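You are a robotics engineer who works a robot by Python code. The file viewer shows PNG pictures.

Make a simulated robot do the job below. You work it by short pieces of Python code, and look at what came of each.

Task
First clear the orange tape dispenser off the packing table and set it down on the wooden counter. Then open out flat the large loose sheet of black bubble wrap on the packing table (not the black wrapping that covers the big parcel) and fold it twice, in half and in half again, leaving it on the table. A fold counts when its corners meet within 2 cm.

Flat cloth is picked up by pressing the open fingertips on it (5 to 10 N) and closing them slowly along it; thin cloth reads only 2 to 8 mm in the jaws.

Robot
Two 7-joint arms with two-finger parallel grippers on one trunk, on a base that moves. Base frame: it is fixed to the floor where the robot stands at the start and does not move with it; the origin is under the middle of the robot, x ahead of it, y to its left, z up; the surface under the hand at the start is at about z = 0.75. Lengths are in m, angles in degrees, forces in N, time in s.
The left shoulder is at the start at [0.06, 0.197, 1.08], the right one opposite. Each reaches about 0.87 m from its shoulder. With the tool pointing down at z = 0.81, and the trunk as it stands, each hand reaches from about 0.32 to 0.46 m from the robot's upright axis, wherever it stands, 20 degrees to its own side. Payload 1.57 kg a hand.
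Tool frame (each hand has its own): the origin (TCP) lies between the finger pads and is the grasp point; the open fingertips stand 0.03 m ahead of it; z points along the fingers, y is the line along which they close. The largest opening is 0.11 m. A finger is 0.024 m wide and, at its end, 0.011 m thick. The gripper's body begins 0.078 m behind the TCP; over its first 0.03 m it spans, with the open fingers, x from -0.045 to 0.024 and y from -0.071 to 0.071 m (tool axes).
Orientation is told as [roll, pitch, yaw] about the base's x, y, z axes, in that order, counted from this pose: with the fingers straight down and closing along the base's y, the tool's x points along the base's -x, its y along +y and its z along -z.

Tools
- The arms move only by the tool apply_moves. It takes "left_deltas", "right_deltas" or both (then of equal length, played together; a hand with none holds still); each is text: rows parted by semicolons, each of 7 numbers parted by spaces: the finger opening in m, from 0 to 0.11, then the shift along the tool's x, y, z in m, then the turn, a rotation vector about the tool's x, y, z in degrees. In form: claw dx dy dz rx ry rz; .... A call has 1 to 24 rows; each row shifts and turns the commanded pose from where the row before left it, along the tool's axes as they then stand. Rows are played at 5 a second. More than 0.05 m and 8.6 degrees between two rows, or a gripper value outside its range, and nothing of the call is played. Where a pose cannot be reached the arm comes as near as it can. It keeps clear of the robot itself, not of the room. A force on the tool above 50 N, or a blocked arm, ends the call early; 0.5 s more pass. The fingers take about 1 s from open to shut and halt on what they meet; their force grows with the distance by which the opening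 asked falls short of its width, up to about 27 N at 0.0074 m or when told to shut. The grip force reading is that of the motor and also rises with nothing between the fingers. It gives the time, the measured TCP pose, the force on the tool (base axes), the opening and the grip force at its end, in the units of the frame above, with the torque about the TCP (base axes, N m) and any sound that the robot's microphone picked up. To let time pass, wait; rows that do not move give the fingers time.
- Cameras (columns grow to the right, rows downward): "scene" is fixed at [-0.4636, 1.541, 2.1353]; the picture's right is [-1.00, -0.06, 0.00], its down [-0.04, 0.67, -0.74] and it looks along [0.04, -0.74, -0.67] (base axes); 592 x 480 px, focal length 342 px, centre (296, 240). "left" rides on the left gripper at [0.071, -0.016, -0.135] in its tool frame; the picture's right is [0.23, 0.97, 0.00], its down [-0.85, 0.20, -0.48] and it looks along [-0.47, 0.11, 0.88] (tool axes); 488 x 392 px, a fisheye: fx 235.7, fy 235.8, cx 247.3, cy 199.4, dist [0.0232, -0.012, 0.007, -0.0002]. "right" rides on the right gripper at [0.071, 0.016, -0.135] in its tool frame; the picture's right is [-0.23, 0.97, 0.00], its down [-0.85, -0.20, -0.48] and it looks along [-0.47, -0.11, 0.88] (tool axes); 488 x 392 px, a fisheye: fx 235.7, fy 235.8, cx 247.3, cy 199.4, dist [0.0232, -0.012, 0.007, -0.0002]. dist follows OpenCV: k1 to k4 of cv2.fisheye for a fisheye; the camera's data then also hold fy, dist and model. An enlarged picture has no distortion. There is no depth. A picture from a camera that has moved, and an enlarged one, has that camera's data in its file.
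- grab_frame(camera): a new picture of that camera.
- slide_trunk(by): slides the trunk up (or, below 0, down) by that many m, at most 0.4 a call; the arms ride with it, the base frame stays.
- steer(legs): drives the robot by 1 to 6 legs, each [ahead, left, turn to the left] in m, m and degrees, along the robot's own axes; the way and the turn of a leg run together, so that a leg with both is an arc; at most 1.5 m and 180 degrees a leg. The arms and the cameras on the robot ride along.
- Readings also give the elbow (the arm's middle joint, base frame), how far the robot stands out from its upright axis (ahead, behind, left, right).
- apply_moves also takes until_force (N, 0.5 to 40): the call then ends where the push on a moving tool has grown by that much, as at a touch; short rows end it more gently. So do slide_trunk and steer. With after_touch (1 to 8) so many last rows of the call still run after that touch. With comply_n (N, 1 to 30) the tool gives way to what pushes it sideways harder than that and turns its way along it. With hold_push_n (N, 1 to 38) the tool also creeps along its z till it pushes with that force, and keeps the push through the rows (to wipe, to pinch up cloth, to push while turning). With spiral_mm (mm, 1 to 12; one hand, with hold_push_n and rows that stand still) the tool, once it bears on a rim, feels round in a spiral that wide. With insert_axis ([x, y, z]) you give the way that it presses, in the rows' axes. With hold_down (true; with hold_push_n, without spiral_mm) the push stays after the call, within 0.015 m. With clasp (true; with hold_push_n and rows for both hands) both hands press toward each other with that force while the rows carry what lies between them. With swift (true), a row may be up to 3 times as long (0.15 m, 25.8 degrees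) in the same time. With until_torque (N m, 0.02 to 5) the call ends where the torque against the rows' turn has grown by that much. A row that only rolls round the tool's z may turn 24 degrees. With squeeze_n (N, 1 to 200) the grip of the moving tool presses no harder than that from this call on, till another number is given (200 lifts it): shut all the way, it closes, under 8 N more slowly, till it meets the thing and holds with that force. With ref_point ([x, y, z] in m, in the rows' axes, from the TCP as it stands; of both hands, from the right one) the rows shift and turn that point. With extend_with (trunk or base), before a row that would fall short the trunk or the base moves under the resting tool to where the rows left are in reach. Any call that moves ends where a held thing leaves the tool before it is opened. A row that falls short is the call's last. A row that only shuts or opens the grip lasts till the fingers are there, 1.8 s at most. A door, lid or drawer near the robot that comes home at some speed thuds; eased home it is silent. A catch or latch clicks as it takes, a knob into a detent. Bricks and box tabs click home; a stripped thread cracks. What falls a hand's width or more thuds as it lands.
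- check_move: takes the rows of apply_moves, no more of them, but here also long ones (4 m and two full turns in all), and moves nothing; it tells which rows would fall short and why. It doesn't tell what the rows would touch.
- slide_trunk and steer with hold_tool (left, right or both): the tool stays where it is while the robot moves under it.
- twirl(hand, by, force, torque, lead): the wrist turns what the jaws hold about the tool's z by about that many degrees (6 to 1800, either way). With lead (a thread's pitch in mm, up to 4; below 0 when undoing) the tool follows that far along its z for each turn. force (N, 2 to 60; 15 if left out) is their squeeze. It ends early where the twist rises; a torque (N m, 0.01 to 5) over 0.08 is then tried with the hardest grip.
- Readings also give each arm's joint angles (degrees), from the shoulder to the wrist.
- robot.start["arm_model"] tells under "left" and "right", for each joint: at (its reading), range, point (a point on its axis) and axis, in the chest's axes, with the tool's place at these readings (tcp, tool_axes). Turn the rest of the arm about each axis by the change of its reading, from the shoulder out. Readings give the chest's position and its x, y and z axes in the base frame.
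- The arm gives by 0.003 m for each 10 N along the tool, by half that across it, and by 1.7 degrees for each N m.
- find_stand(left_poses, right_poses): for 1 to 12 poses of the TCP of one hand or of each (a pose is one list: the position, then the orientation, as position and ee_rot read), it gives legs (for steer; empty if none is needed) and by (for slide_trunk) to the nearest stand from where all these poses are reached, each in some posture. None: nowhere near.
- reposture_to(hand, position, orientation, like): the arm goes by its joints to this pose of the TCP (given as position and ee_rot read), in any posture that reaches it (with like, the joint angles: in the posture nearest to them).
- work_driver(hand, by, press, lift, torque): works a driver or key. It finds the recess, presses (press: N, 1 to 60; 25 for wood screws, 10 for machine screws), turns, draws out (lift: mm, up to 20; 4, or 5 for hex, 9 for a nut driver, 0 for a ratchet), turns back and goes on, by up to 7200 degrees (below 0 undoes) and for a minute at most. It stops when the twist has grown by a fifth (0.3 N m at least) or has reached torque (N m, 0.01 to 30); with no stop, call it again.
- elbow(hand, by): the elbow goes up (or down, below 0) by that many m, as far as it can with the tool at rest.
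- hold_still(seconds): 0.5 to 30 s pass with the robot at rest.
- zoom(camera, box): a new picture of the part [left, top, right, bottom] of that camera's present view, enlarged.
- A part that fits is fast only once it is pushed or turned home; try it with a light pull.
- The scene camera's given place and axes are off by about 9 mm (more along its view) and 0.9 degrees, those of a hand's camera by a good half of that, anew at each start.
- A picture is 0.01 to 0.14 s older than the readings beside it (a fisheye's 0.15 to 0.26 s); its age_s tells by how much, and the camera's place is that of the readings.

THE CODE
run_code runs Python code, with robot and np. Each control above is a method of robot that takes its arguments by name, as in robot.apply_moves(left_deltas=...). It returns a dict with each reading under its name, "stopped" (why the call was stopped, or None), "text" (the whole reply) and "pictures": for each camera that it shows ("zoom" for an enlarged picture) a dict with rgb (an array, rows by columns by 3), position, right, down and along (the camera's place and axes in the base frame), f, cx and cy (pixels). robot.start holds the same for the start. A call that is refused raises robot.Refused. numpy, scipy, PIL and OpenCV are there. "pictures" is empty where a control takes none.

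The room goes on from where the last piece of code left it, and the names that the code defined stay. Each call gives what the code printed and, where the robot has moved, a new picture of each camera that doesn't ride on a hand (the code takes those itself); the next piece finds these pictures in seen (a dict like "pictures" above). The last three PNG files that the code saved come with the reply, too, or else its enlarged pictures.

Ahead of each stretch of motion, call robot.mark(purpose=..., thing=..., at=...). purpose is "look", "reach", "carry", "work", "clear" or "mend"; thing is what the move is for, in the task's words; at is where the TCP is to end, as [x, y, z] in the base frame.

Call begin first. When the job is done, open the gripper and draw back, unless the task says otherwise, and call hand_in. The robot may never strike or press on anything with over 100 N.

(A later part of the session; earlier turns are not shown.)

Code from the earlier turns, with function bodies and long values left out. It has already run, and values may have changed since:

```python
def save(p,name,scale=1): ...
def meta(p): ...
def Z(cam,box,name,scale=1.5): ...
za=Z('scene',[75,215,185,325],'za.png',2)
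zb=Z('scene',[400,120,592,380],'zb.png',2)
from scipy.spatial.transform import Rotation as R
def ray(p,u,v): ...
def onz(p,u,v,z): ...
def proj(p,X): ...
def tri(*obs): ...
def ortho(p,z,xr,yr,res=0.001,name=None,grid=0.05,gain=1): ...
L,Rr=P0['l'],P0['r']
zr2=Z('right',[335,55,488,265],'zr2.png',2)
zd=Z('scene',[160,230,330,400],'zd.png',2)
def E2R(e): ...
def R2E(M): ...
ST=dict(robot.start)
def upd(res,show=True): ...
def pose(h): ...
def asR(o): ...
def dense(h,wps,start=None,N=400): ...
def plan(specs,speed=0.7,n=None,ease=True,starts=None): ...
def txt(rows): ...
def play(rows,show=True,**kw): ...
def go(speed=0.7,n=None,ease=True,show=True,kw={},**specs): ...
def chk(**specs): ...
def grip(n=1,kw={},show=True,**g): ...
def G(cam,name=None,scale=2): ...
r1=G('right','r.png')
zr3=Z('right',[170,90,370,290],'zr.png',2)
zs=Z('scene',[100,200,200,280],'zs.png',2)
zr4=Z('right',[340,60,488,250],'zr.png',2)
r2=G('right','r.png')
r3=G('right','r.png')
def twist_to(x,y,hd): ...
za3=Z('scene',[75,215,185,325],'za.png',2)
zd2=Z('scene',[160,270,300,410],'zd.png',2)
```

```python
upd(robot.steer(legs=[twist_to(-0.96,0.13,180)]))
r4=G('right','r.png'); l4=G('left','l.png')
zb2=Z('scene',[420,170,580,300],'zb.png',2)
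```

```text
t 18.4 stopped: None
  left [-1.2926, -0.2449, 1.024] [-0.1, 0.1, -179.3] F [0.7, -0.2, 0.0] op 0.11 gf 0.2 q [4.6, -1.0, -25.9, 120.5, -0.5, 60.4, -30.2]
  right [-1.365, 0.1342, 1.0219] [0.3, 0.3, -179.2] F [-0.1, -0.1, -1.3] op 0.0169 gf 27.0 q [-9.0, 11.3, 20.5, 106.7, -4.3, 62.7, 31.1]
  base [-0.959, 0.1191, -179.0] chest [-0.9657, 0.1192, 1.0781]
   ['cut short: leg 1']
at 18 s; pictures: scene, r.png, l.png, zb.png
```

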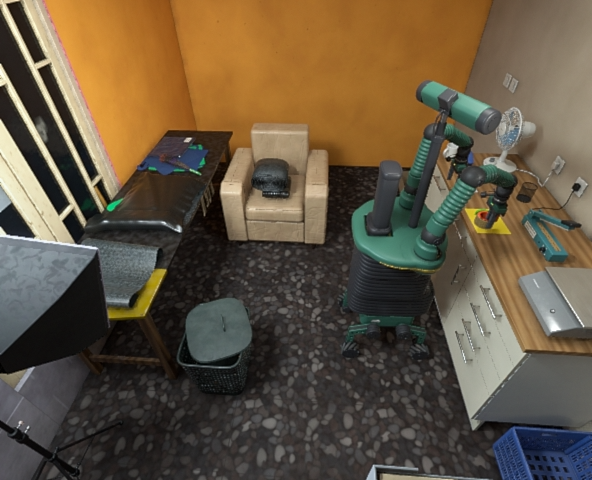

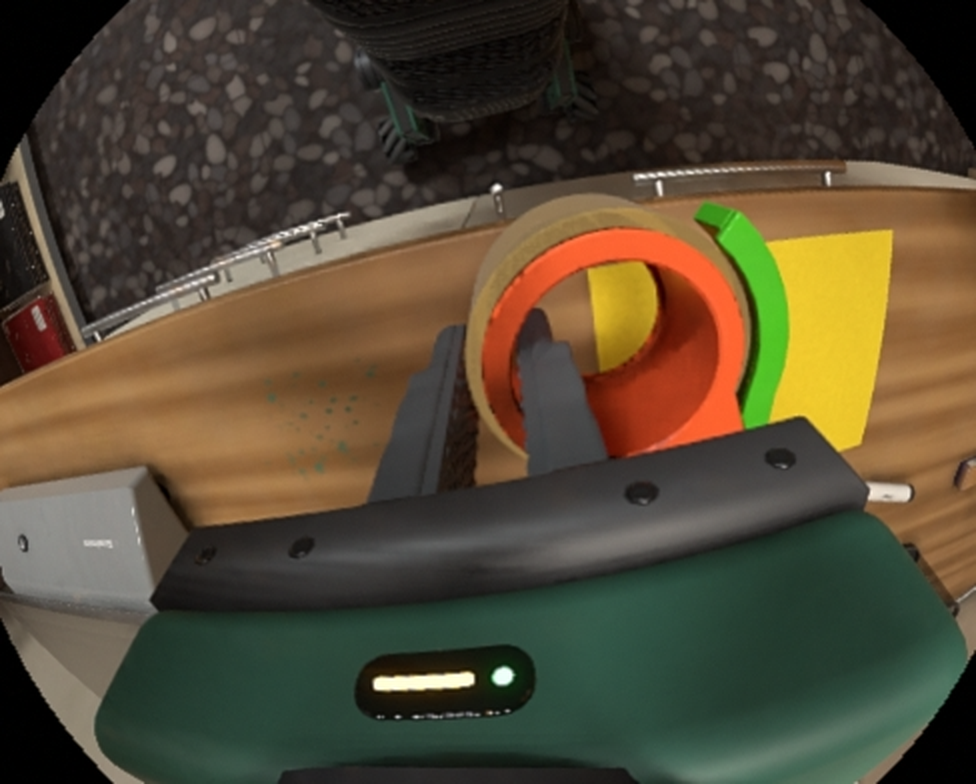

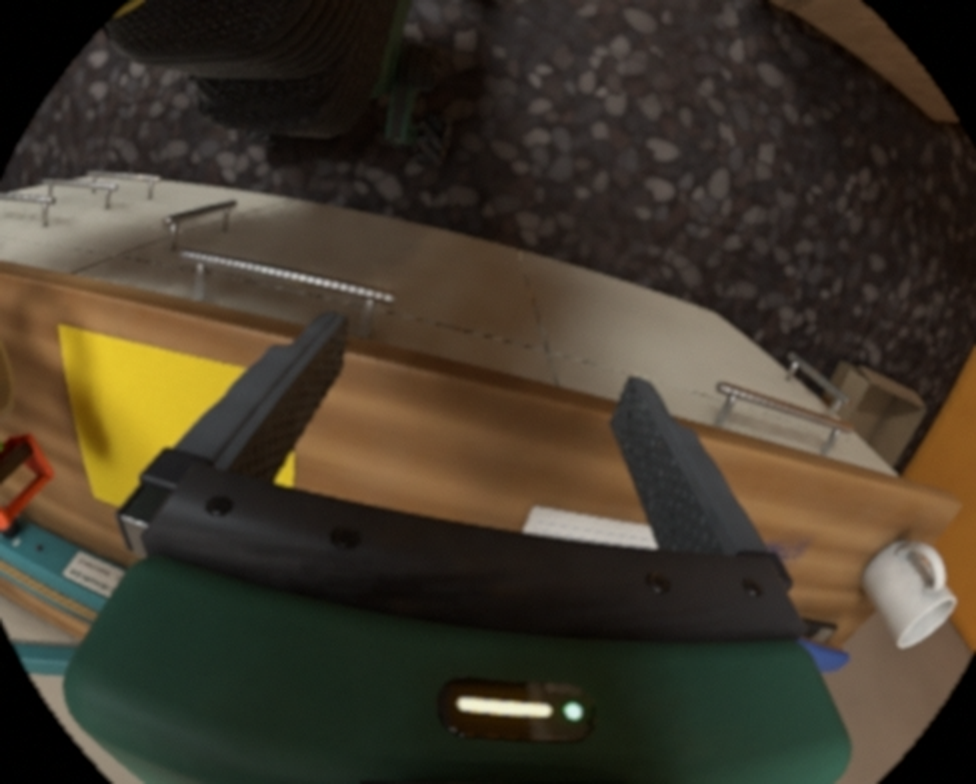

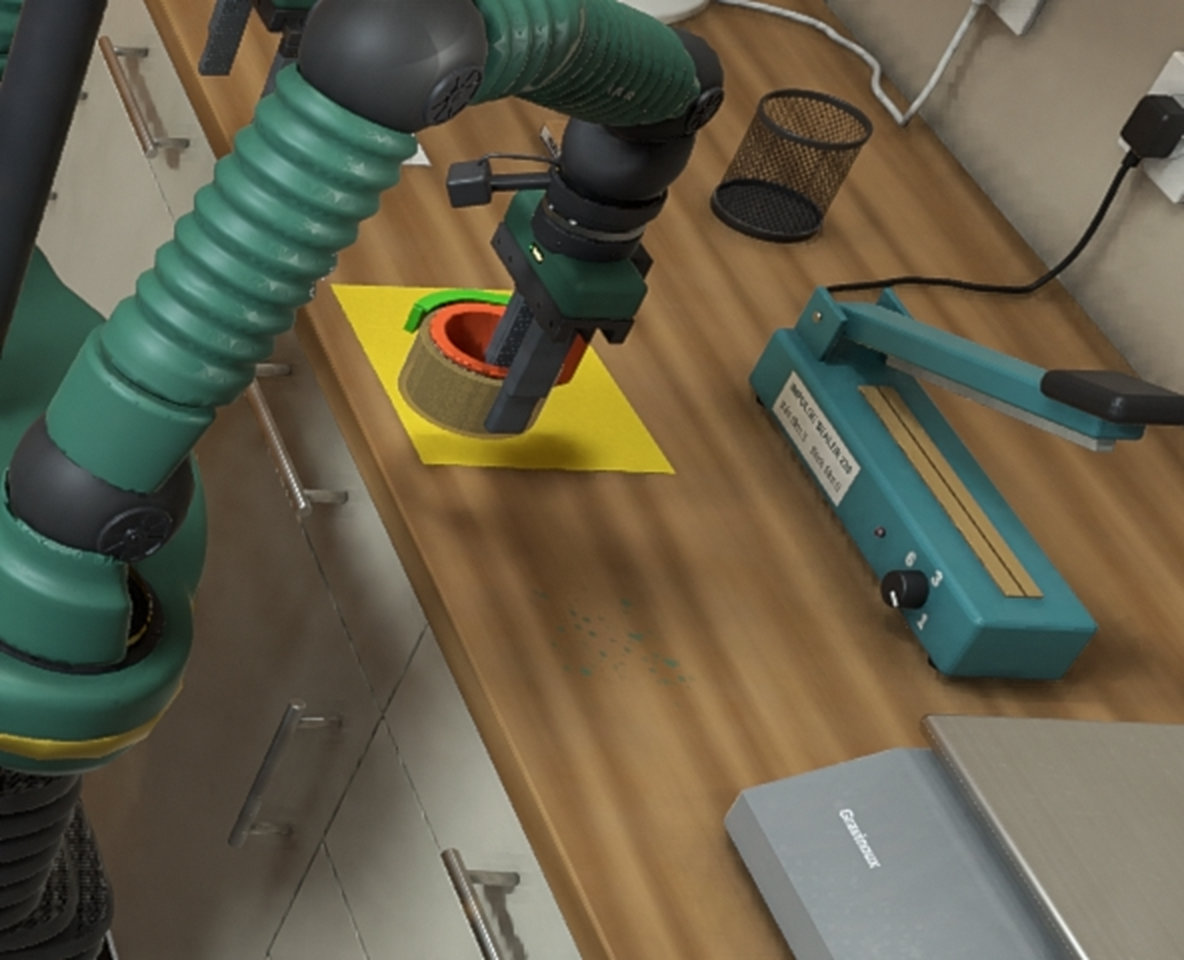

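```python
print(tri((zb2,332/2,284/2),(r4,892/2,230/2)))
print(tri((zb2,425/2,463/2),(l4,60/2,325/2)))
print(tri((zb2,675/2,473/2),(l4,93/2,497/2)))
print(tri((zb,826/2,330/2),(r4,861/2,445/2),(l4,293/2,487/2)))
print('scale',tri((zb2,743/2,792/2),(r4,135/2,487/2)))
print('dot',tri((zb2,672/2,663/2),(r4,320/2,467/2)))
for z in (0.88,0.9):print(onz(r4,400/2,250/2,z),onz(r4,150/2,467/2,z))
```

```text
(array([-1.3483, -0.109 ,  0.9429]), [0.006, 0.006])
(array([-1.3676,  0.0665,  0.9157]), [0.0009, 0.0009])
(array([-1.541 ,  0.0741,  0.9189]), [0.0037, 0.0037])
(array([-1.5106, -0.1276,  0.9124]), [0.0278, 0.0136, 0.0399])
scale (array([-1.4292,  0.4195,  0.9475]), [0.0071, 0.0071])
dot (array([-1.4561,  0.2737,  0.917 ]), [0.0073, 0.0073])
[-1.33102108  0.18326221  0.88      ] [-1.44299773  0.46880293  0.88      ]
[-1.328438    0.17858224  0.9       ] [-1.43238477  0.44364675  0.9       ]
at 18 s; pictures: none, as the robot has not moved
```

```python
robot.mark(purpose='carry',thing='orange tape dispenser',at=[-1.435,0.25,0.961])
go(speed=0.6,right=[([-1.425,0.235,1.018],[0,0,-179.2],0.0),([-1.435,0.25,0.988],None,0.0)])
go(n=9,ease=False,kw=dict(until_force=3.5),right=[([-1.435,0.25,0.945],[0,0,-179.2],0.0)])
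zb2=Z('scene',[460,200,560,280],'zb.png',2)
```

```text
t 20.1 stopped: stopped in row 6 (right hand): the held thing left the tool; the commanded pose is now the measured one
  left [-1.2902, -0.2472, 1.024] [-0.1, 0.0, -179.1] F [0.2, 0.1, -0.3] op 0.11 gf 0.0 q [4.6, -1.0, -25.9, 120.5, -0.4, 60.4, -30.3]
  right [-1.4272, 0.2389, 1.0119] [-0.2, 0.0, -179.0] F [0.1, -0.4, 0.6] op 0.0 gf 20.8 q [1.9, 16.0, 13.8, 102.1, -4.4, 62.3, 13.3]
  base [-0.9588, 0.1189, -178.9] chest [-0.9634, 0.1169, 1.078]
   ["right joints allow a turn about the tool's z of: [170.0, -230.0]", 'stopped in row 6 (right hand): the held thing left the tool; the commanded pose is now the measured one']
t 23.2 stopped: None
  left [-1.2897, -0.2464, 1.0235] [-0.1, 0.0, -179.1] F [0.8, 0.0, 0.1] op 0.11 gf 0.0 q [4.6, -1.0, -25.9, 120.5, -0.4, 60.4, -30.3]
  right [-1.435, 0.2516, 0.945] [-0.2, 0.1, -179.0] F [0.0, -0.6, 0.1] op 0.0 gf 20.4 q [2.2, 22.6, 12.4, 106.2, -6.2, 51.9, 13.1]
  base [-0.9587, 0.119, -178.9] chest [-0.9629, 0.1172, 1.0783]
   ["right joints allow a turn about the tool's z of: [170.0, -230.0]"]
at 23 s; pictures: scene, zb.png
```

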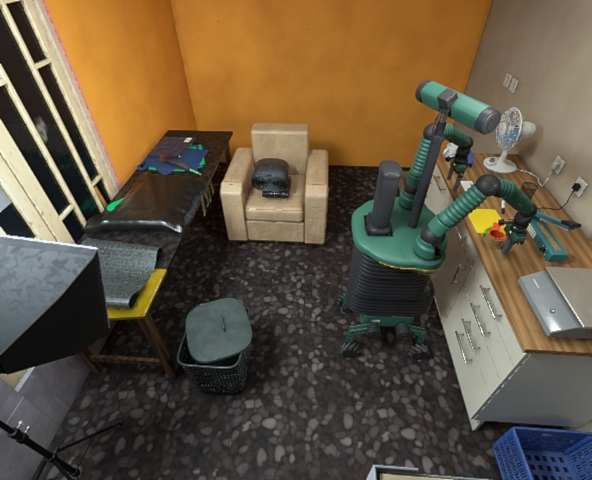

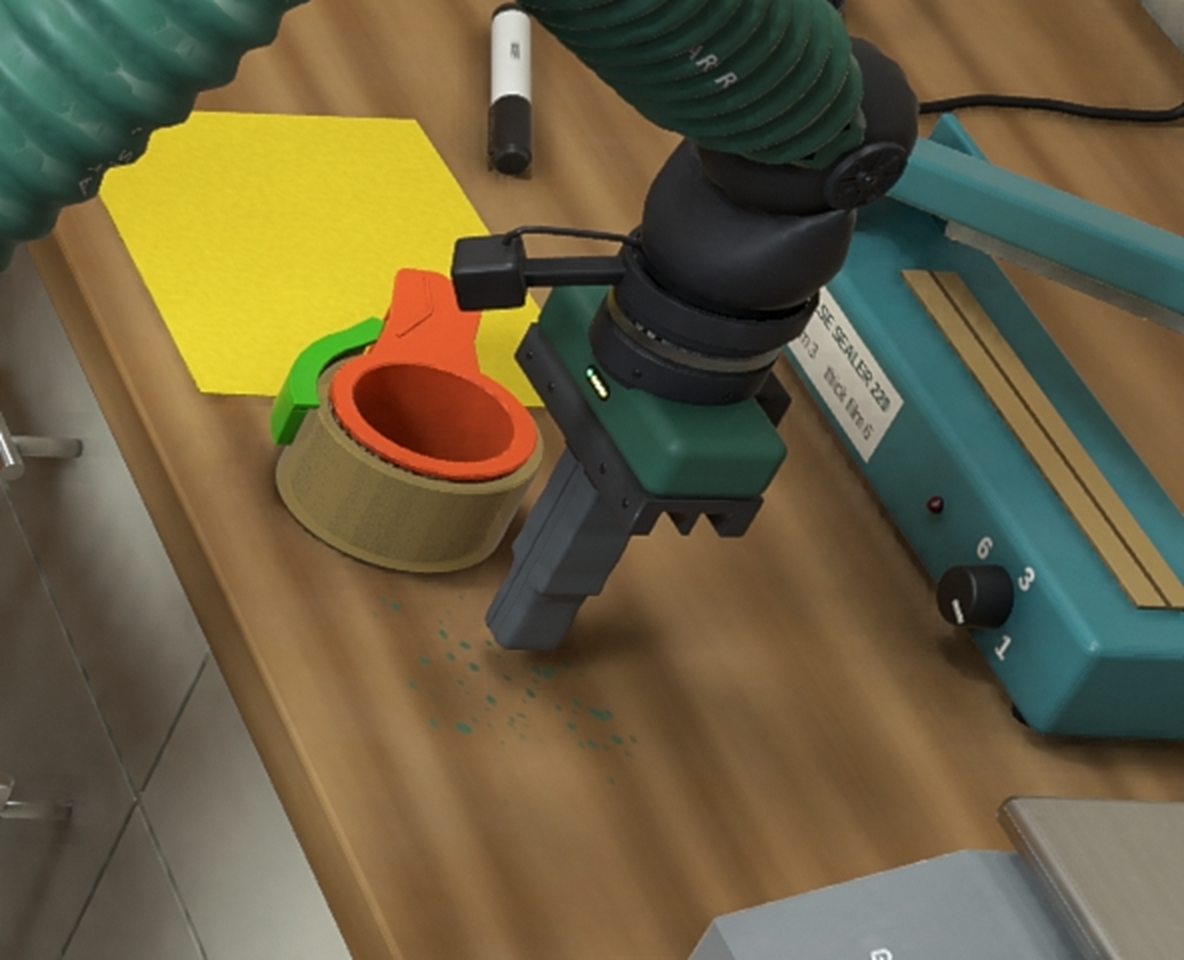

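```python
r5=G('right','r.png'); l5=G('left')
zl5=Z('left',[0,130,140,270],'zl.png',2)
zr5=Z('right',[260,60,460,260],'zr.png',2)
print('paper now',[onz(zb2,u/2,v/2,0.9).round(3) for u,v in [(200,392),(415,120)]])
```

```text
paper now [array([-1.378,  0.046,  0.9  ]), array([-1.557, -0.176,  0.9  ])]
at 23 s; pictures: r.png, zl.png, zr.png
```

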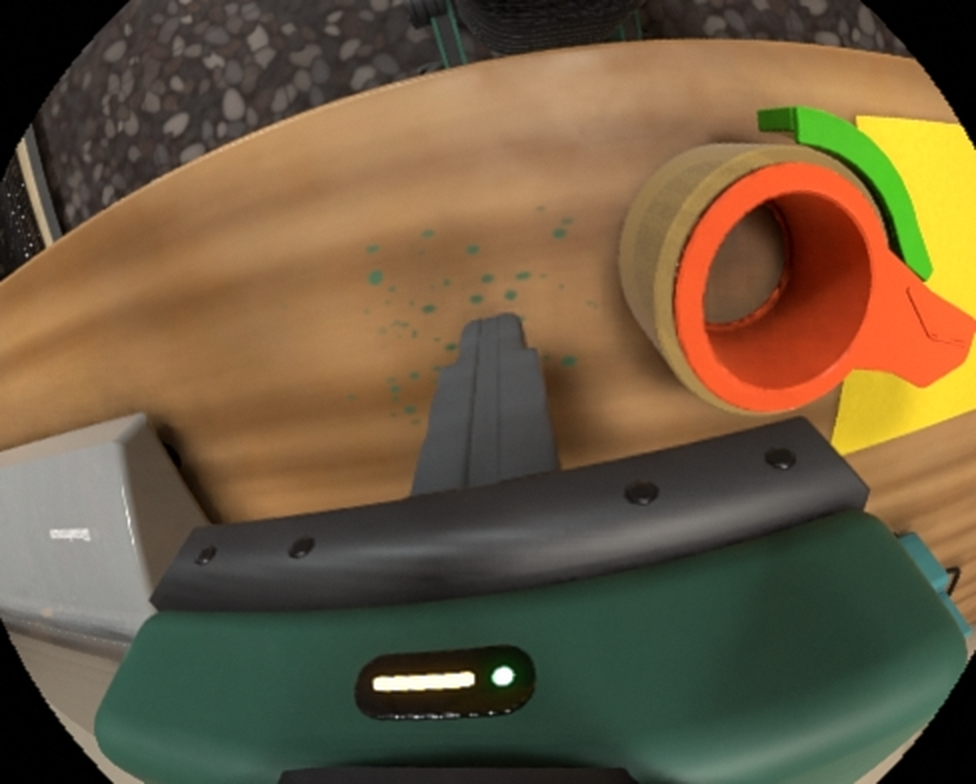

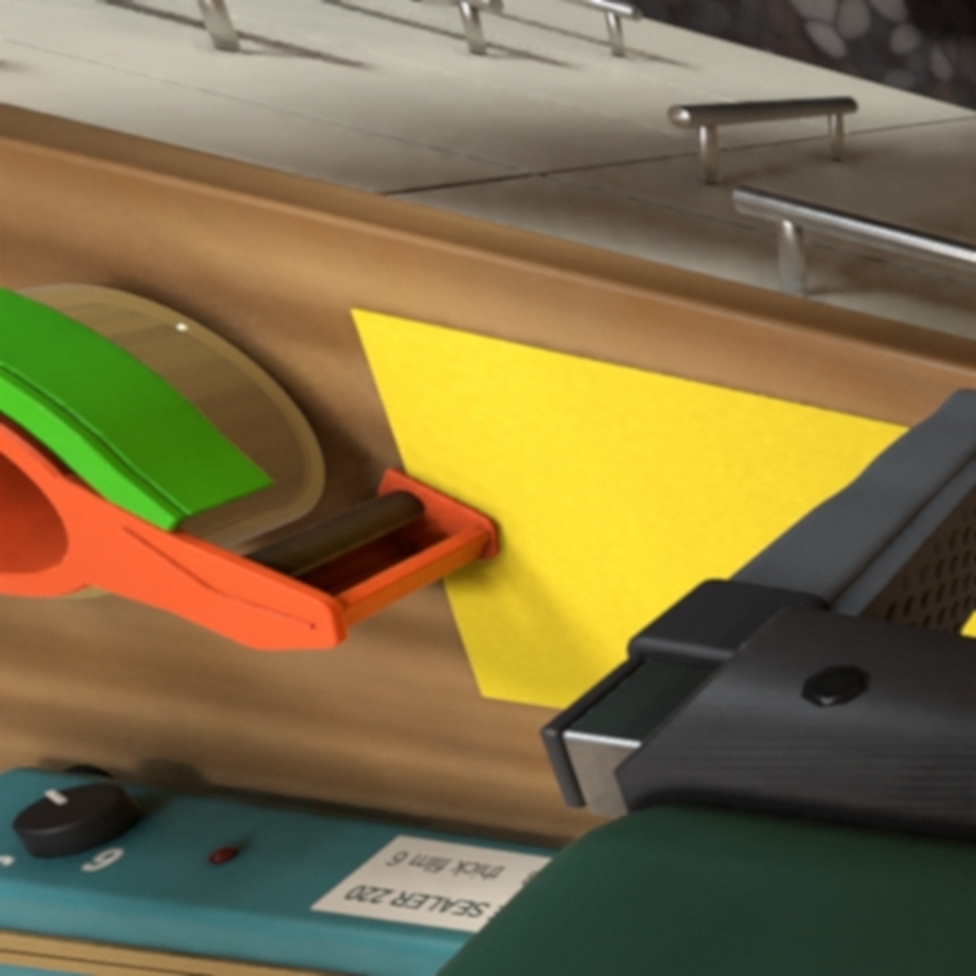

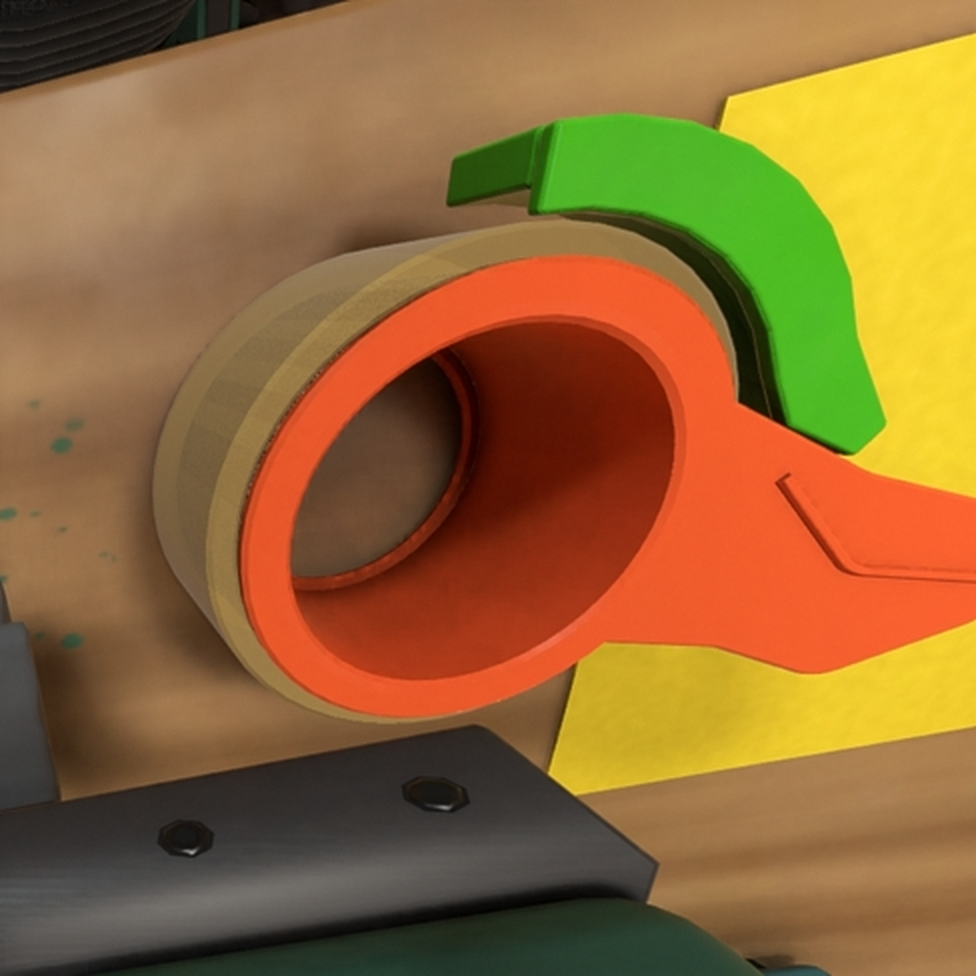

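```python
print('paper corner',tri((zr5,727/2,98/2),(zl5,352/2,309/2),(zb2,200/2,392/2)))
print('paper corner2',tri((r5,833/2,456/2),(zl5,483/2,696/2)))
print('dot',tri((r4,320/2,467/2),(r5,410/2,410/2)),tri((r4,271/2,398/2),(r5,376/2,278/2)))
print('mark',tri((zr5,783/2,477/2),(zl5,125/2,529/2)))
for z in (0.96,0.97,0.975):
    pts=np.array([onz(zr5,u/2,v/2,z) for u,v in [(290,560),(320,450),(400,360),(520,316),(640,335),(686,430),(640,570),(540,650),(420,680),(330,650)]])
    A=np.c_[2*pts[:,:2],np.ones(len(pts))];c=np.linalg.lstsq(A,(pts[:,:2]**2).sum(1),rcond=None)[0]
    print(z,c[:2].round(4),np.sqrt(c[2]+c[0]**2+c[1]**2).round(4))
```

```text
paper corner (array([-1.3629,  0.0735,  0.9127]), [0.0104, 0.0048, 0.0078])
paper corner2 (array([-1.5378,  0.0772,  0.9081]), [0.0062, 0.0062])
dot (array([-1.4819,  0.3074,  0.8586]), [0.0022, 0.0022]) (array([-1.3955,  0.2884,  0.9075]), [0.0003, 0.0003])
mark (array([-1.4222,  0.099 ,  0.9611]), [0.0061, 0.0061])
0.96 [-1.413  0.152] 0.0326
0.97 [-1.409   0.1588] 0.0299
0.975 [-1.407   0.1622] 0.0286
at 23 s; pictures: none, as the robot has not moved
```

```python
robot.mark(purpose='mend',thing='orange tape dispenser',at=[-1.416,0.192,0.943])
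res=go(speed=0.5,right=[([-1.432,0.243,0.998],None,0.02),([-1.417,0.194,1.008],None,0.048)])
zr6=Z('right',[170,90,370,290],'zr.png',2)
for z in (0.96,):
    print(proj(zr6,[-1.413,0.152,0.96])*2)
```

```text
t 24.7 stopped: None
  left [-1.2896, -0.2468, 1.0234] [-0.1, 0.0, -179.1] F [-0.1, 0.0, -0.4] op 0.11 gf 0.0 q [4.6, -1.0, -25.9, 120.5, -0.4, 60.4, -30.3]
  right [-1.4174, 0.1922, 1.0082] [-0.1, 0.0, -179.0] F [0.6, 0.4, -0.3] op 0.0482 gf 0.0 q [-3.6, 16.4, 15.3, 102.2, -4.9, 61.9, 20.5]
  base [-0.9587, 0.1189, -178.9] chest [-0.9626, 0.1168, 1.0783]
   ["right joints allow a turn about the tool's z of: [160.0, -240.0]"]
[554.19762086 362.07197771]
at 25 s; pictures: scene, zr.png
```

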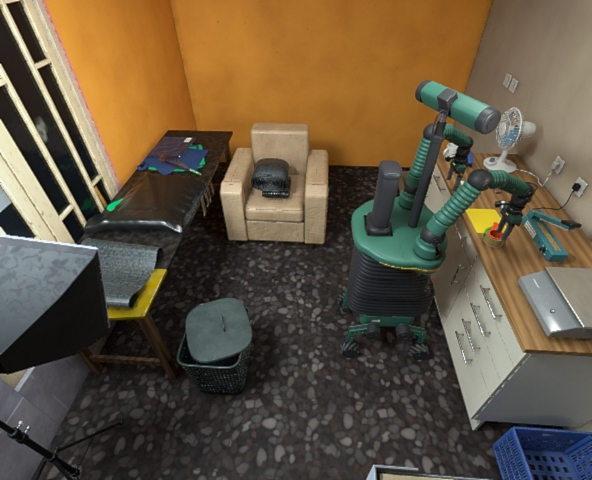

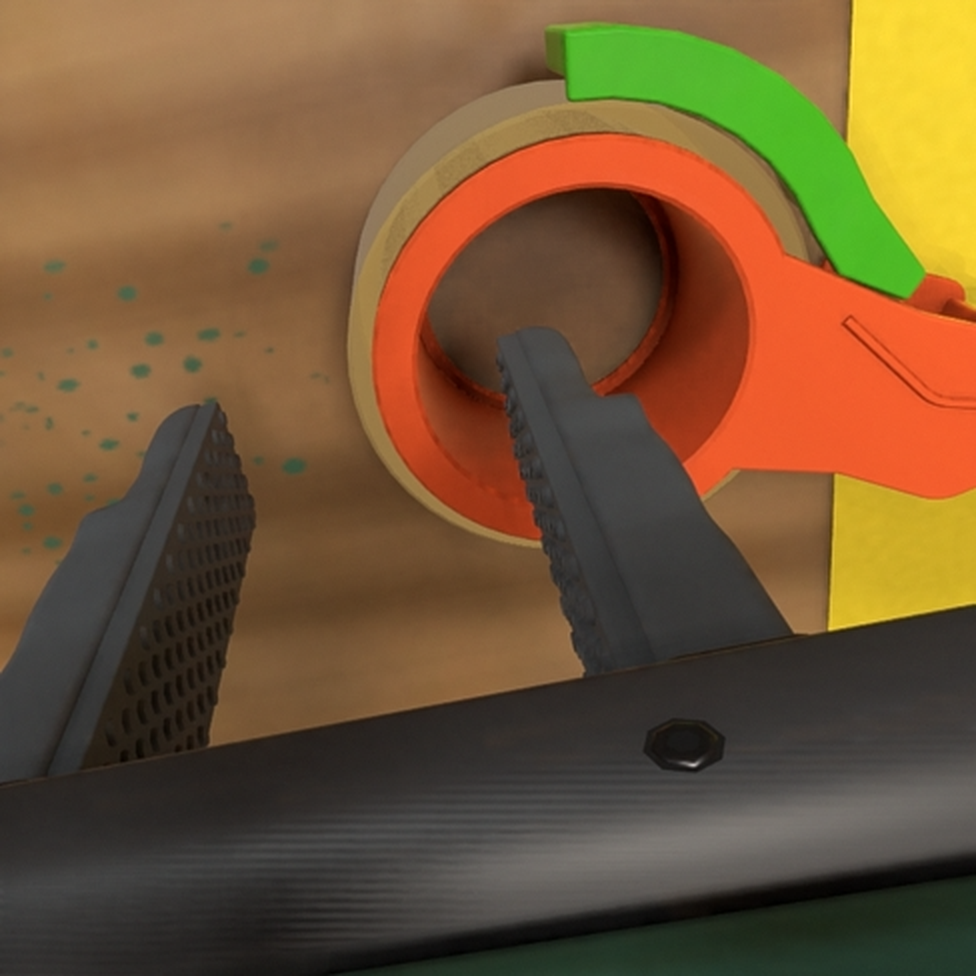

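```python
res=go(speed=0.4,right=[([-1.415,0.189,0.941],None,0.048)])
if not res['stopped']:
    res=grip(right=0.0)
if not res['stopped'] and ST['right_opening']>0.01:
    robot.mark(purpose='mend',thing='orange tape dispenser',at=[-1.435,0.265,0.941])
    res=go(speed=0.3,right=[([-1.417,0.197,0.956],None,0.0),([-1.435,0.262,0.956],None,0.0)])
    if not res['stopped']:
        res=go(n=5,ease=False,kw=dict(until_force=3.5),right=[([-1.435,0.264,0.934],None,0.0)])
zb2=Z('scene',[460,200,560,280],'zb.png',2)
```

```text
t 26.0 stopped: None
  left [-1.2897, -0.2466, 1.0235] [-0.1, 0.0, -179.1] F [-0.5, -0.3, 0.4] op 0.11 gf 0.1 q [4.6, -1.0, -25.9, 120.5, -0.4, 60.4, -30.3]
  right [-1.4141, 0.1899, 0.9416] [-0.1, 0.1, -179.0] F [-0.3, 0.2, -0.8] op 0.0482 gf 0.1 q [-4.9, 21.9, 14.4, 108.1, -6.8, 50.7, 22.5]
  base [-0.9587, 0.119, -178.9] chest [-0.9628, 0.1169, 1.0783]
   ["right joints allow a turn about the tool's z of: [160.0, -240.0]"]
t 26.7 stopped: None
  left [-1.2895, -0.2466, 1.0235] [-0.1, 0.0, -179.1] F [-0.4, 0.1, 0.1] op 0.11 gf 0.1 q [4.6, -1.0, -25.9, 120.5, -0.4, 60.4, -30.3]
  right [-1.4141, 0.1896, 0.9419] [0.3, 0.1, -179.1] F [0.5, -0.1, 0.6] op 0.0167 gf 26.9 q [-4.8, 22.0, 14.5, 108.1, -6.6, 50.7, 22.4]
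  base [-0.9588, 0.119, -178.9] chest [-0.9627, 0.117, 1.0783]
   ["right joints allow a turn about the tool's z of: [160.0, -240.0]"]
t 28.7 stopped: None
  left [-1.2897, -0.2463, 1.0235] [-0.1, 0.0, -179.1] F [-0.5, 0.1, -0.2] op 0.11 gf 0.0 q [4.6, -1.0, -25.9, 120.5, -0.5, 60.4, -30.3]
  right [-1.4359, 0.2626, 0.9567] [-0.1, 0.1, -178.9] F [0.2, 0.0, -2.1] op 0.0166 gf 27.2 q [3.5, 21.2, 12.0, 105.9, -5.6, 53.5, 11.0]
  base [-0.9588, 0.119, -178.9] chest [-0.9629, 0.1172, 1.0783]
   ["right joints allow a turn about the tool's z of: [170.0, -230.0]"]
t 30.2 stopped: stopped in row 5 (right hand): the force on the tool changed by as much as was asked; the commanded pose now lies on the row's line, as far along as the tool got
  left [-1.2897, -0.2463, 1.0235] [-0.1, 0.1, -179.1] F [0.6, -0.1, -0.5] op 0.11 gf 0.1 q [4.6, -1.0, -25.9, 120.5, -0.4, 60.4, -30.3]
  right [-1.4359, 0.2629, 0.941] [-0.1, 0.2, -178.9] F [-0.3, 0.8, -2.1] op 0.0166 gf 26.3 q [3.3, 22.4, 11.7, 107.1, -5.9, 51.1, 11.2]
  base [-0.9587, 0.119, -178.9] chest [-0.9628, 0.1173, 1.0782]
   ["right joints allow a turn about the tool's z of: [180.0, -230.0]", "stopped in row 5 (right hand): the force on the tool changed by as much as was asked; the commanded pose now lies on the row's line, as far along as the tool got"]
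at 30 s; pictures: scene, zb.png
```

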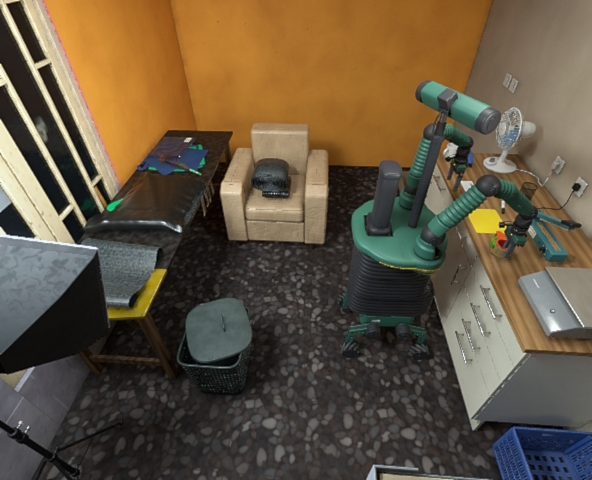

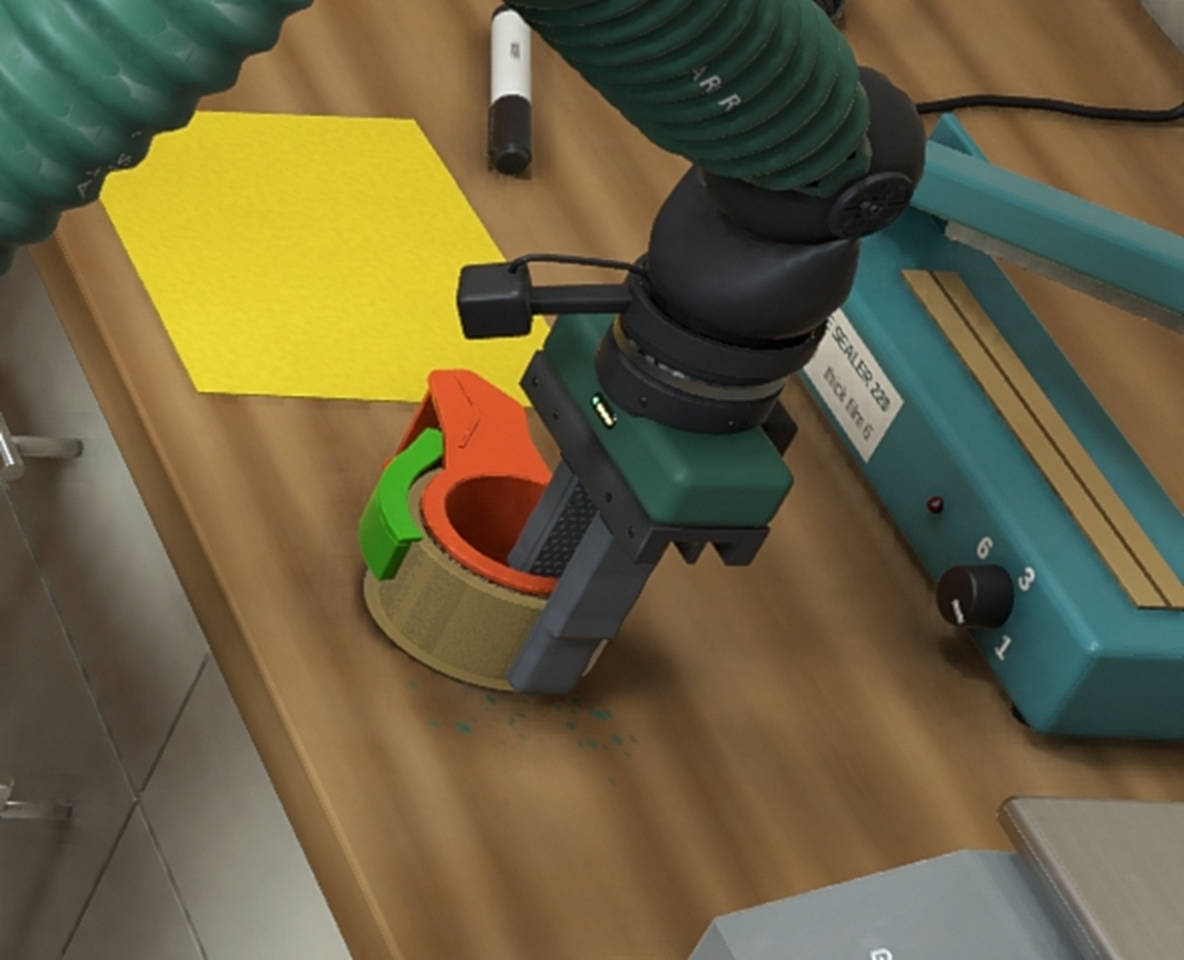

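```python
robot.mark(purpose='clear',thing='orange tape dispenser',at=[-1.37,0.24,1.05])
grip(right=0.045,show=False)
res=go(speed=0.6,right=[([-1.436,0.263,1.005],None,0.045),([-1.38,0.24,1.05],None,0.06)])
zb2=Z('scene',[460,200,560,280],'zb.png',2)
r6=G('right','r.png')
```

```text
t 32.5 stopped: None
  left [-1.2899, -0.2465, 1.0234] [-0.1, 0.1, -179.1] F [-1.0, -0.1, 0.1] op 0.11 gf 0.1 q [4.6, -0.9, -25.9, 120.4, -0.4, 60.4, -30.3]
  right [-1.3797, 0.2368, 1.0497] [0.0, 0.2, -179.0] F [-0.2, 0.9, -0.8] op 0.0598 gf 0.1 q [1.9, 5.5, 14.1, 108.1, -1.3, 66.7, 12.6]
  base [-0.9587, 0.119, -178.9] chest [-0.9626, 0.1171, 1.0783]
   ["right joints allow a turn about the tool's z of: [160.0, -180.0]"]
at 32 s; pictures: scene, zb.png, r.png
```

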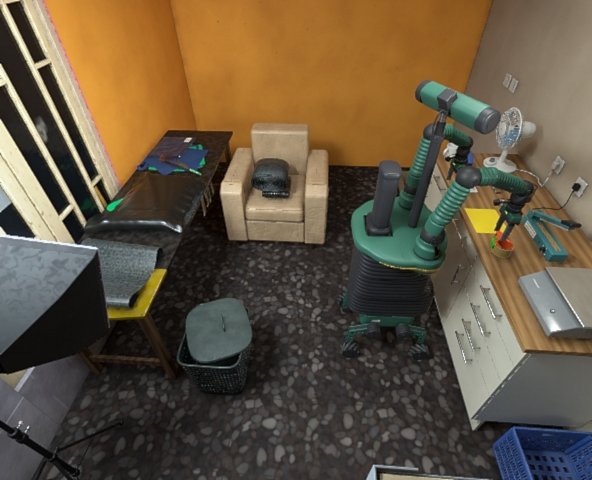

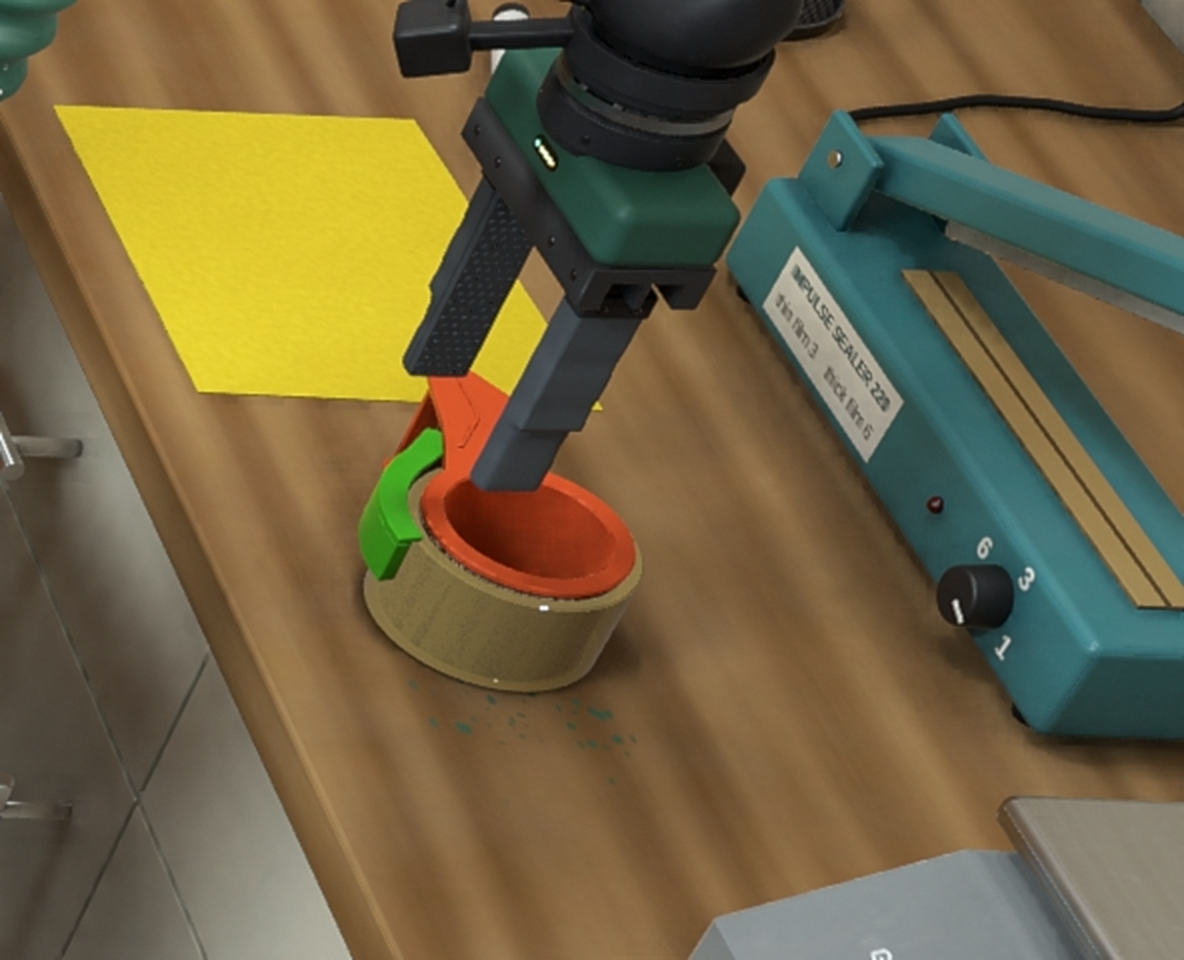

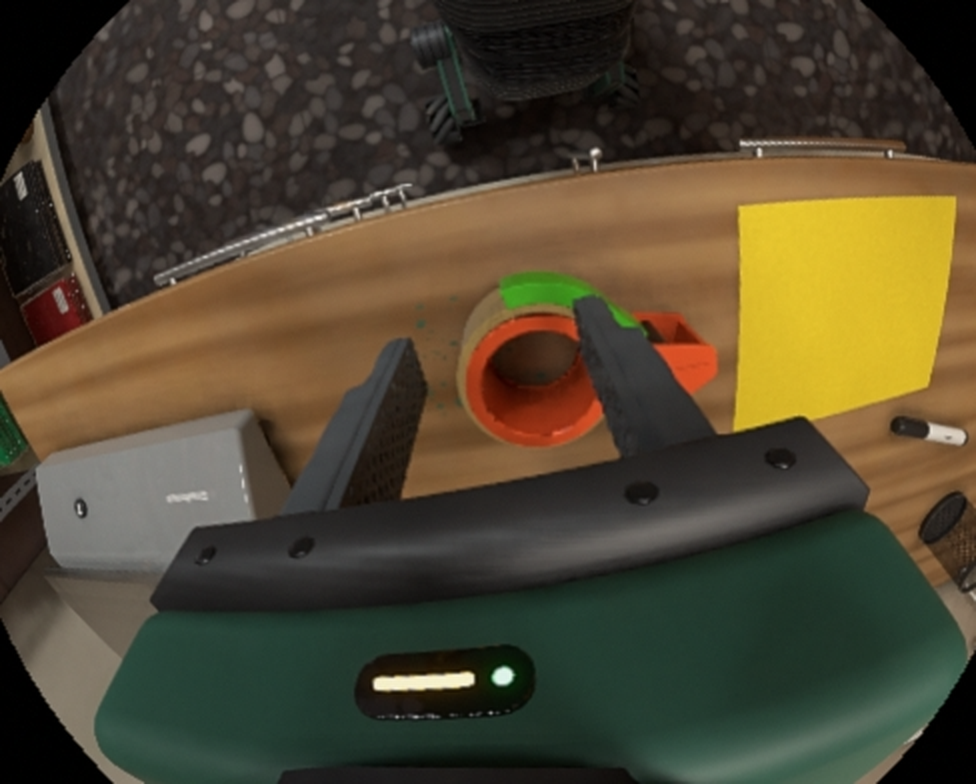

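```python
from scipy.optimize import least_squares
def corr(p,c):
    q=dict(p); Mx=np.array([p['right'],p['down'],p['along']]).T
    q['position']=np.array(p['position'])+Mx@c[:3]
    M2=Mx@R.from_rotvec(c[3:]).as_matrix()
    q['right'],q['down'],q['along']=M2.T; return q
LM={'A':[(za,'s',908,476),(L,'l',405,240),(Rr,'r',774,143),(r1,'r',833,151),(r2,'r',920,163),(r3,'r',807,122),(zr4,'r',511,566),(zr2,'r',449,549)],
'B':[(za,'s',716,884),(L,'l',720,325),(Rr,'r',958,146),(zr2,'r',805,462)],
'C':[(zb2,'s',198,391),(r6,'r',738,207),(r5,'r',856,116),(zr5,'r',727,98),(zl5,'l',352,309),(l4,'l',60,325)],
'D':[(zb2,'s',601,409),(r6,'r',733,431),(r5,'r',833,456),(zl5,'l',483,696)],
'E':[(zb2,'s',55,106),(r6,'r',956,196),(r4,'r',892,230)],
'F':[(zb2,'s',415,120),(r6,'r',930,385),(r4,'r',861,445)]}
def tp(pos,e,v): return np.array(pos)+E2R(e)@np.array(v)
pl0=([0.3347,0.3605,1.0248],[-0.1,0,0]); pr1=([0.3848,0.0697,0.8715],[0.2,0.1,0.1]); pr6=([-1.3797,0.2368,1.0497],[0,0.2,-179.0])
KP=[(zs,'s',517,668,tp(*pl0,[0,0.065,0.03])),(zs,'s',632,464,tp(*pl0,[0,-0.055,0.03])),(zs,'s',808,342,tp(*pr1,[0,-0.025,0.03])),(zs,'s',765,422,tp(*pr1,[0,0.035,0.03])),
(zb2,'s',440,375,tp(*pr6,[0,0.03,0.03])),(zb2,'s',508,490,tp(*pr6,[0,-0.04,0.03])),
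(zr3,'r',214,404,tp(*pr1,[0.011,-0.025,0.03])),(zr3,'r',503,336,tp(*pr1,[0.011,0.025,0.03])),
(L,'l',348,318,tp(*pl0,[0.011,-0.055,0.03])),(L,'l',628,380,tp(*pl0,[0.011,0.055,0.03]))]
names=list(LM)
X0=np.concatenate([tri(*[(p,u/2,v/2) for p,c,u,v in LM[n]])[0] for n in names])
def resid(x):
    C={'s':x[:6],'l':x[6:12],'r':x[12:18]};out=[]
    for k,(st,sr) in {'s':(0.007,0.01),'l':(0.004,0.006),'r':(0.004,0.006)}.items(): out+=list(C[k][:3]/st)+list(C[k][3:]/sr)
    def e(p,c,u,v,X,s):
        o,d=ray(corr(p,C[c]),u/2,v/2);w=X-o;return list((w-d*(w@d))/s)
    for i,n in enumerate(names):
        for p,c,u,v in LM[n]: out+=e(p,c,u,v,x[18+3*i:21+3*i],0.002)
    for p,c,u,v,X in KP: out+=e(p,c,u,v,X,0.002 if c=='s' else 0.001)
    out+=[(x[20]-x[23])/0.001,(x[26]-x[29])/0.001,(x[26]-x[32])/0.001,(x[26]-x[35])/0.001]
    return np.array(out)
sol=least_squares(resid,np.r_[np.zeros(18),X0])
CAL={'scene':sol.x[:6],'left':sol.x[6:12],'right':sol.x[12:18]}
for k,v in CAL.items(): print(k,v[:3].round(4),np.degrees(v[3:]).round(2))
print(sol.x[18:].reshape(-1,3).round(4)); print(np.abs(sol.fun[18:]).max(),np.sqrt((sol.fun[18:]**2).mean()))
```

```text
scene [-0.0015  0.0014 -0.003 ] [-0.21 -0.11  0.68]
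left [ 0.0032 -0.0045  0.0004] [0.25 0.37 0.34]
right [0.0032 0.0037 0.0053] [-0.45 -0.62  0.13]
[[ 0.3389  0.2874  0.7486]
 [ 0.3436  0.5966  0.7485]
 [-1.3652  0.0759  0.8992]
 [-1.5407  0.0797  0.8992]
 [-1.3669 -0.1424  0.8993]
 [-1.5408 -0.1381  0.8996]]
2.4208091407015297 0.6022371495400248
at 32 s; pictures: none, as the robot has not moved
```

```python
def Z(cam,box,name=None,scale=2):
    p=robot.zoom(camera=cam,box=box)['pictures']['zoom']
    if name: save(p,name,scale)
    return corr(p,CAL[cam])
def G(cam,name=None,scale=2):
    p=robot.grab_frame(camera=cam)['pictures'][cam]
    if name: save(p,name,scale)
    return corr(p,CAL[cam])
cs=lambda p:corr(p,CAL['scene']); cl=lambda p:corr(p,CAL['left']); cr=lambda p:corr(p,CAL['right'])
TZ=0.749
a=cs(za3)
def onx(p,u,v,x):
    o,d=ray(p,u,v); return o+d*(x-o[0])/d[0]
print('flap corner',onz(a,673/2,694/2,TZ+0.003),'flap end',onz(a,637/2,692/2,TZ+0.003))
print('far table edge',onz(a,205/2,155/2,TZ),onz(a,120/2,255/2,TZ),'parcel',onz(a,1045/2,163/2,TZ),onz(a,600/2,140/2,TZ),onz(a,225/2,160/2,TZ))
print('left table edge',onz(a,720/2,884/2,TZ),onz(a,410/2,902/2,TZ), onz(cr(zr2),650/2,922/2,TZ),onz(cr(zr2),716/2,722/2,TZ))
print('far edge r',onz(cr(zr2),612/2,930/2,TZ),onz(cr(zr2),650/2,922/2,TZ))
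print('right loop top near',onz(a,850/2,286/2,0.79),'far',onz(a,212/2,204/2,0.79),onz(a,212/2,204/2,0.80))
print('flap right',onz(a,810/2,462/2,TZ+0.003),onz(a,860/2,365/2,TZ+0.003))
# basket
print('handle',tri((cs(zd),478/2,572/2),(cl(L),620/2,36/2)),tri((cs(zd),459/2,480/2),(cl(L),548/2,38/2),(cr(zr2),403/2,303/2),(cr(zr4),405/2,183/2)))
for z in (0.5,0.55,0.6):
    print(z,'lid -y',[onz(cs(zd2),u/2,v/2,z).round(3) for u,v in [(590,192),(400,232),(700,252),(290,360),(235,600),(742,440)]])
print([onz(cr(zr4),u/2,v/2,0.0).round(3) for u,v in [(240,535),(200,590),(180,520)]])
ortho(a,TZ,(0.25,1.0),(-0.1,0.75),name='o1.png')
ortho(cr(r3),TZ,(0.25,1.0),(-0.1,0.75),name='o2.png')
```

```text
flap corner [0.41819414 0.46882884 0.752     ] flap end [0.44018309 0.4683136  0.752     ]
far table edge [9.49637645e-01 6.30299626e-04 7.49000000e-01] [0.95478577 0.10623323 0.749     ] parcel [ 0.34301482 -0.01573386  0.749     ] [ 0.67175009 -0.02731201  0.749     ] [0.93242607 0.00537743 0.749     ]
left table edge [0.34068582 0.59759268 0.749     ] [0.50930269 0.61730365 0.749     ] [0.95703433 0.66864487 0.749     ] [0.60061096 0.62404068 0.749     ]
far edge r [0.96352308 0.61407349 0.749     ] [0.95703433 0.66864487 0.749     ]
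right loop top near [0.41117933 0.15772895 0.79      ] far [0.87693226 0.09602509 0.79      ] [0.86698398 0.10678273 0.8       ]
flap right [0.40433696 0.28056491 0.752     ] [0.40269708 0.1929857  0.752     ]
handle (array([0.0177, 0.4765, 0.4531]), [0.0022, 0.0022]) (array([0.0583, 0.375 , 0.4601]), [0.004, 0.0047, 0.0007, 0.0032])
0.5 lid -y [array([0.021, 0.275, 0.5  ]), array([0.177, 0.325, 0.5  ]), array([-0.086,  0.335,  0.5  ]), array([0.234, 0.458, 0.5  ]), array([0.214, 0.671, 0.5  ]), array([-0.149,  0.516,  0.5  ])]
0.55 lid -y [array([0.006, 0.314, 0.55 ]), array([0.158, 0.362, 0.55 ]), array([-0.098,  0.372,  0.55 ]), array([0.213, 0.491, 0.55 ]), array([0.193, 0.698, 0.55 ]), array([-0.159,  0.547,  0.55 ])]
0.6 lid -y [array([-0.008,  0.352,  0.6  ]), array([0.138, 0.4  , 0.6  ]), array([-0.109,  0.408,  0.6  ]), array([0.192, 0.525, 0.6  ]), array([0.172, 0.725, 0.6  ]), array([-0.168,  0.579,  0.6  ])]
[array([0.211, 0.33 , 0.   ]), array([0.286, 0.236, 0.   ]), array([0.159, 0.216, 0.   ])]
at 32 s; pictures: o1.png, o2.png
```

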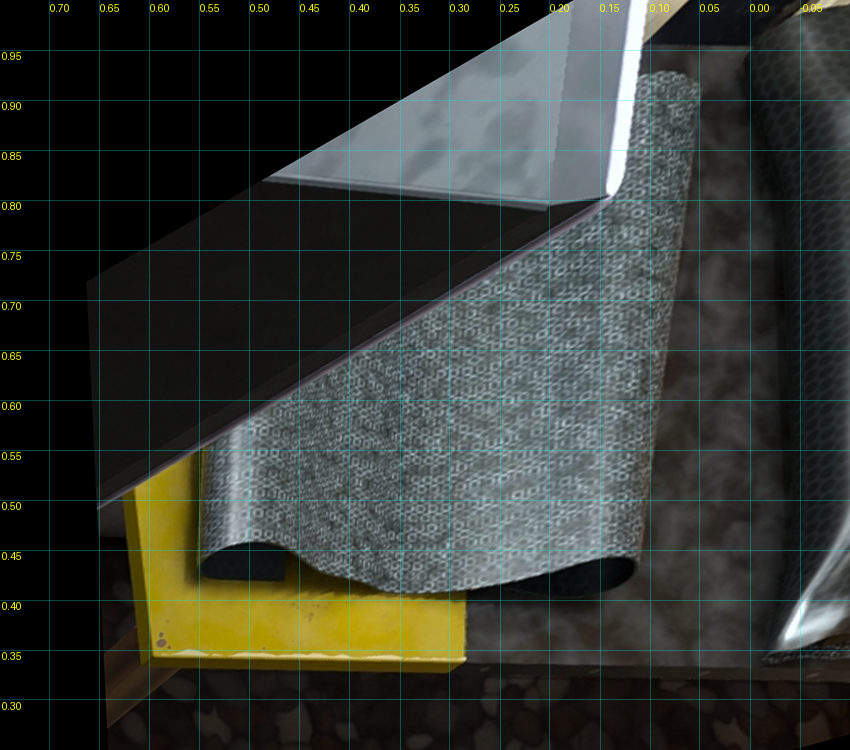

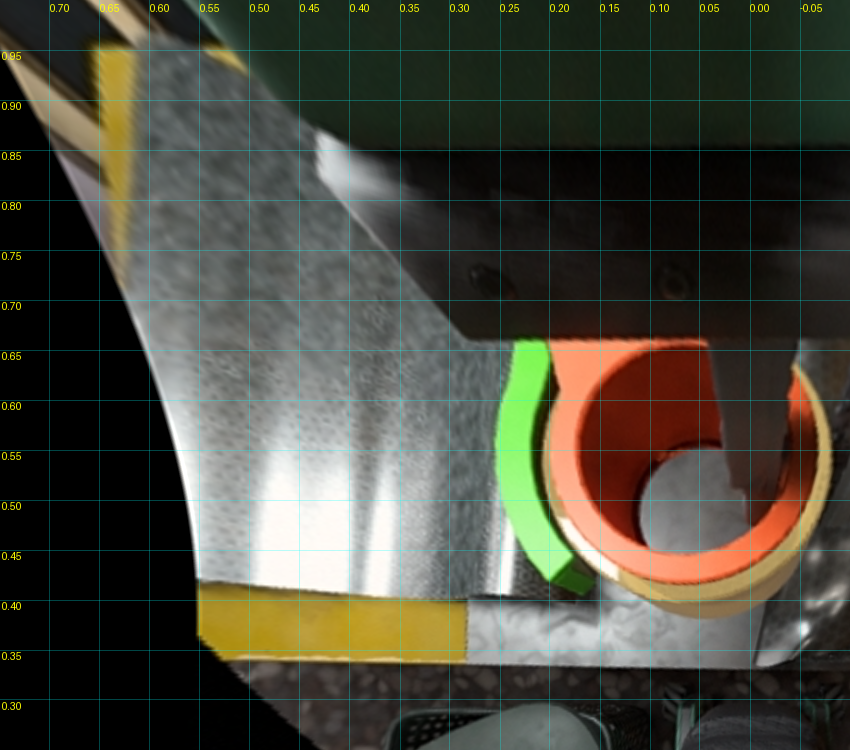

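```python
print('softbox corner',tri((cs(za3),310/2,295/2),(cl(L),845/2,465/2)))
zq=Z('scene',[320,170,470,370],'zq.png')
zrb=Z('right',[130,0,400,130],'zr.png')
zlb=Z('left',[20,0,280,130],'zl.png')
```

```text
softbox corner (array([0.3875, 0.5164, 1.0835]), [0.083, 0.083])
at 32 s; pictures: zq.png, zr.png, zl.png
```

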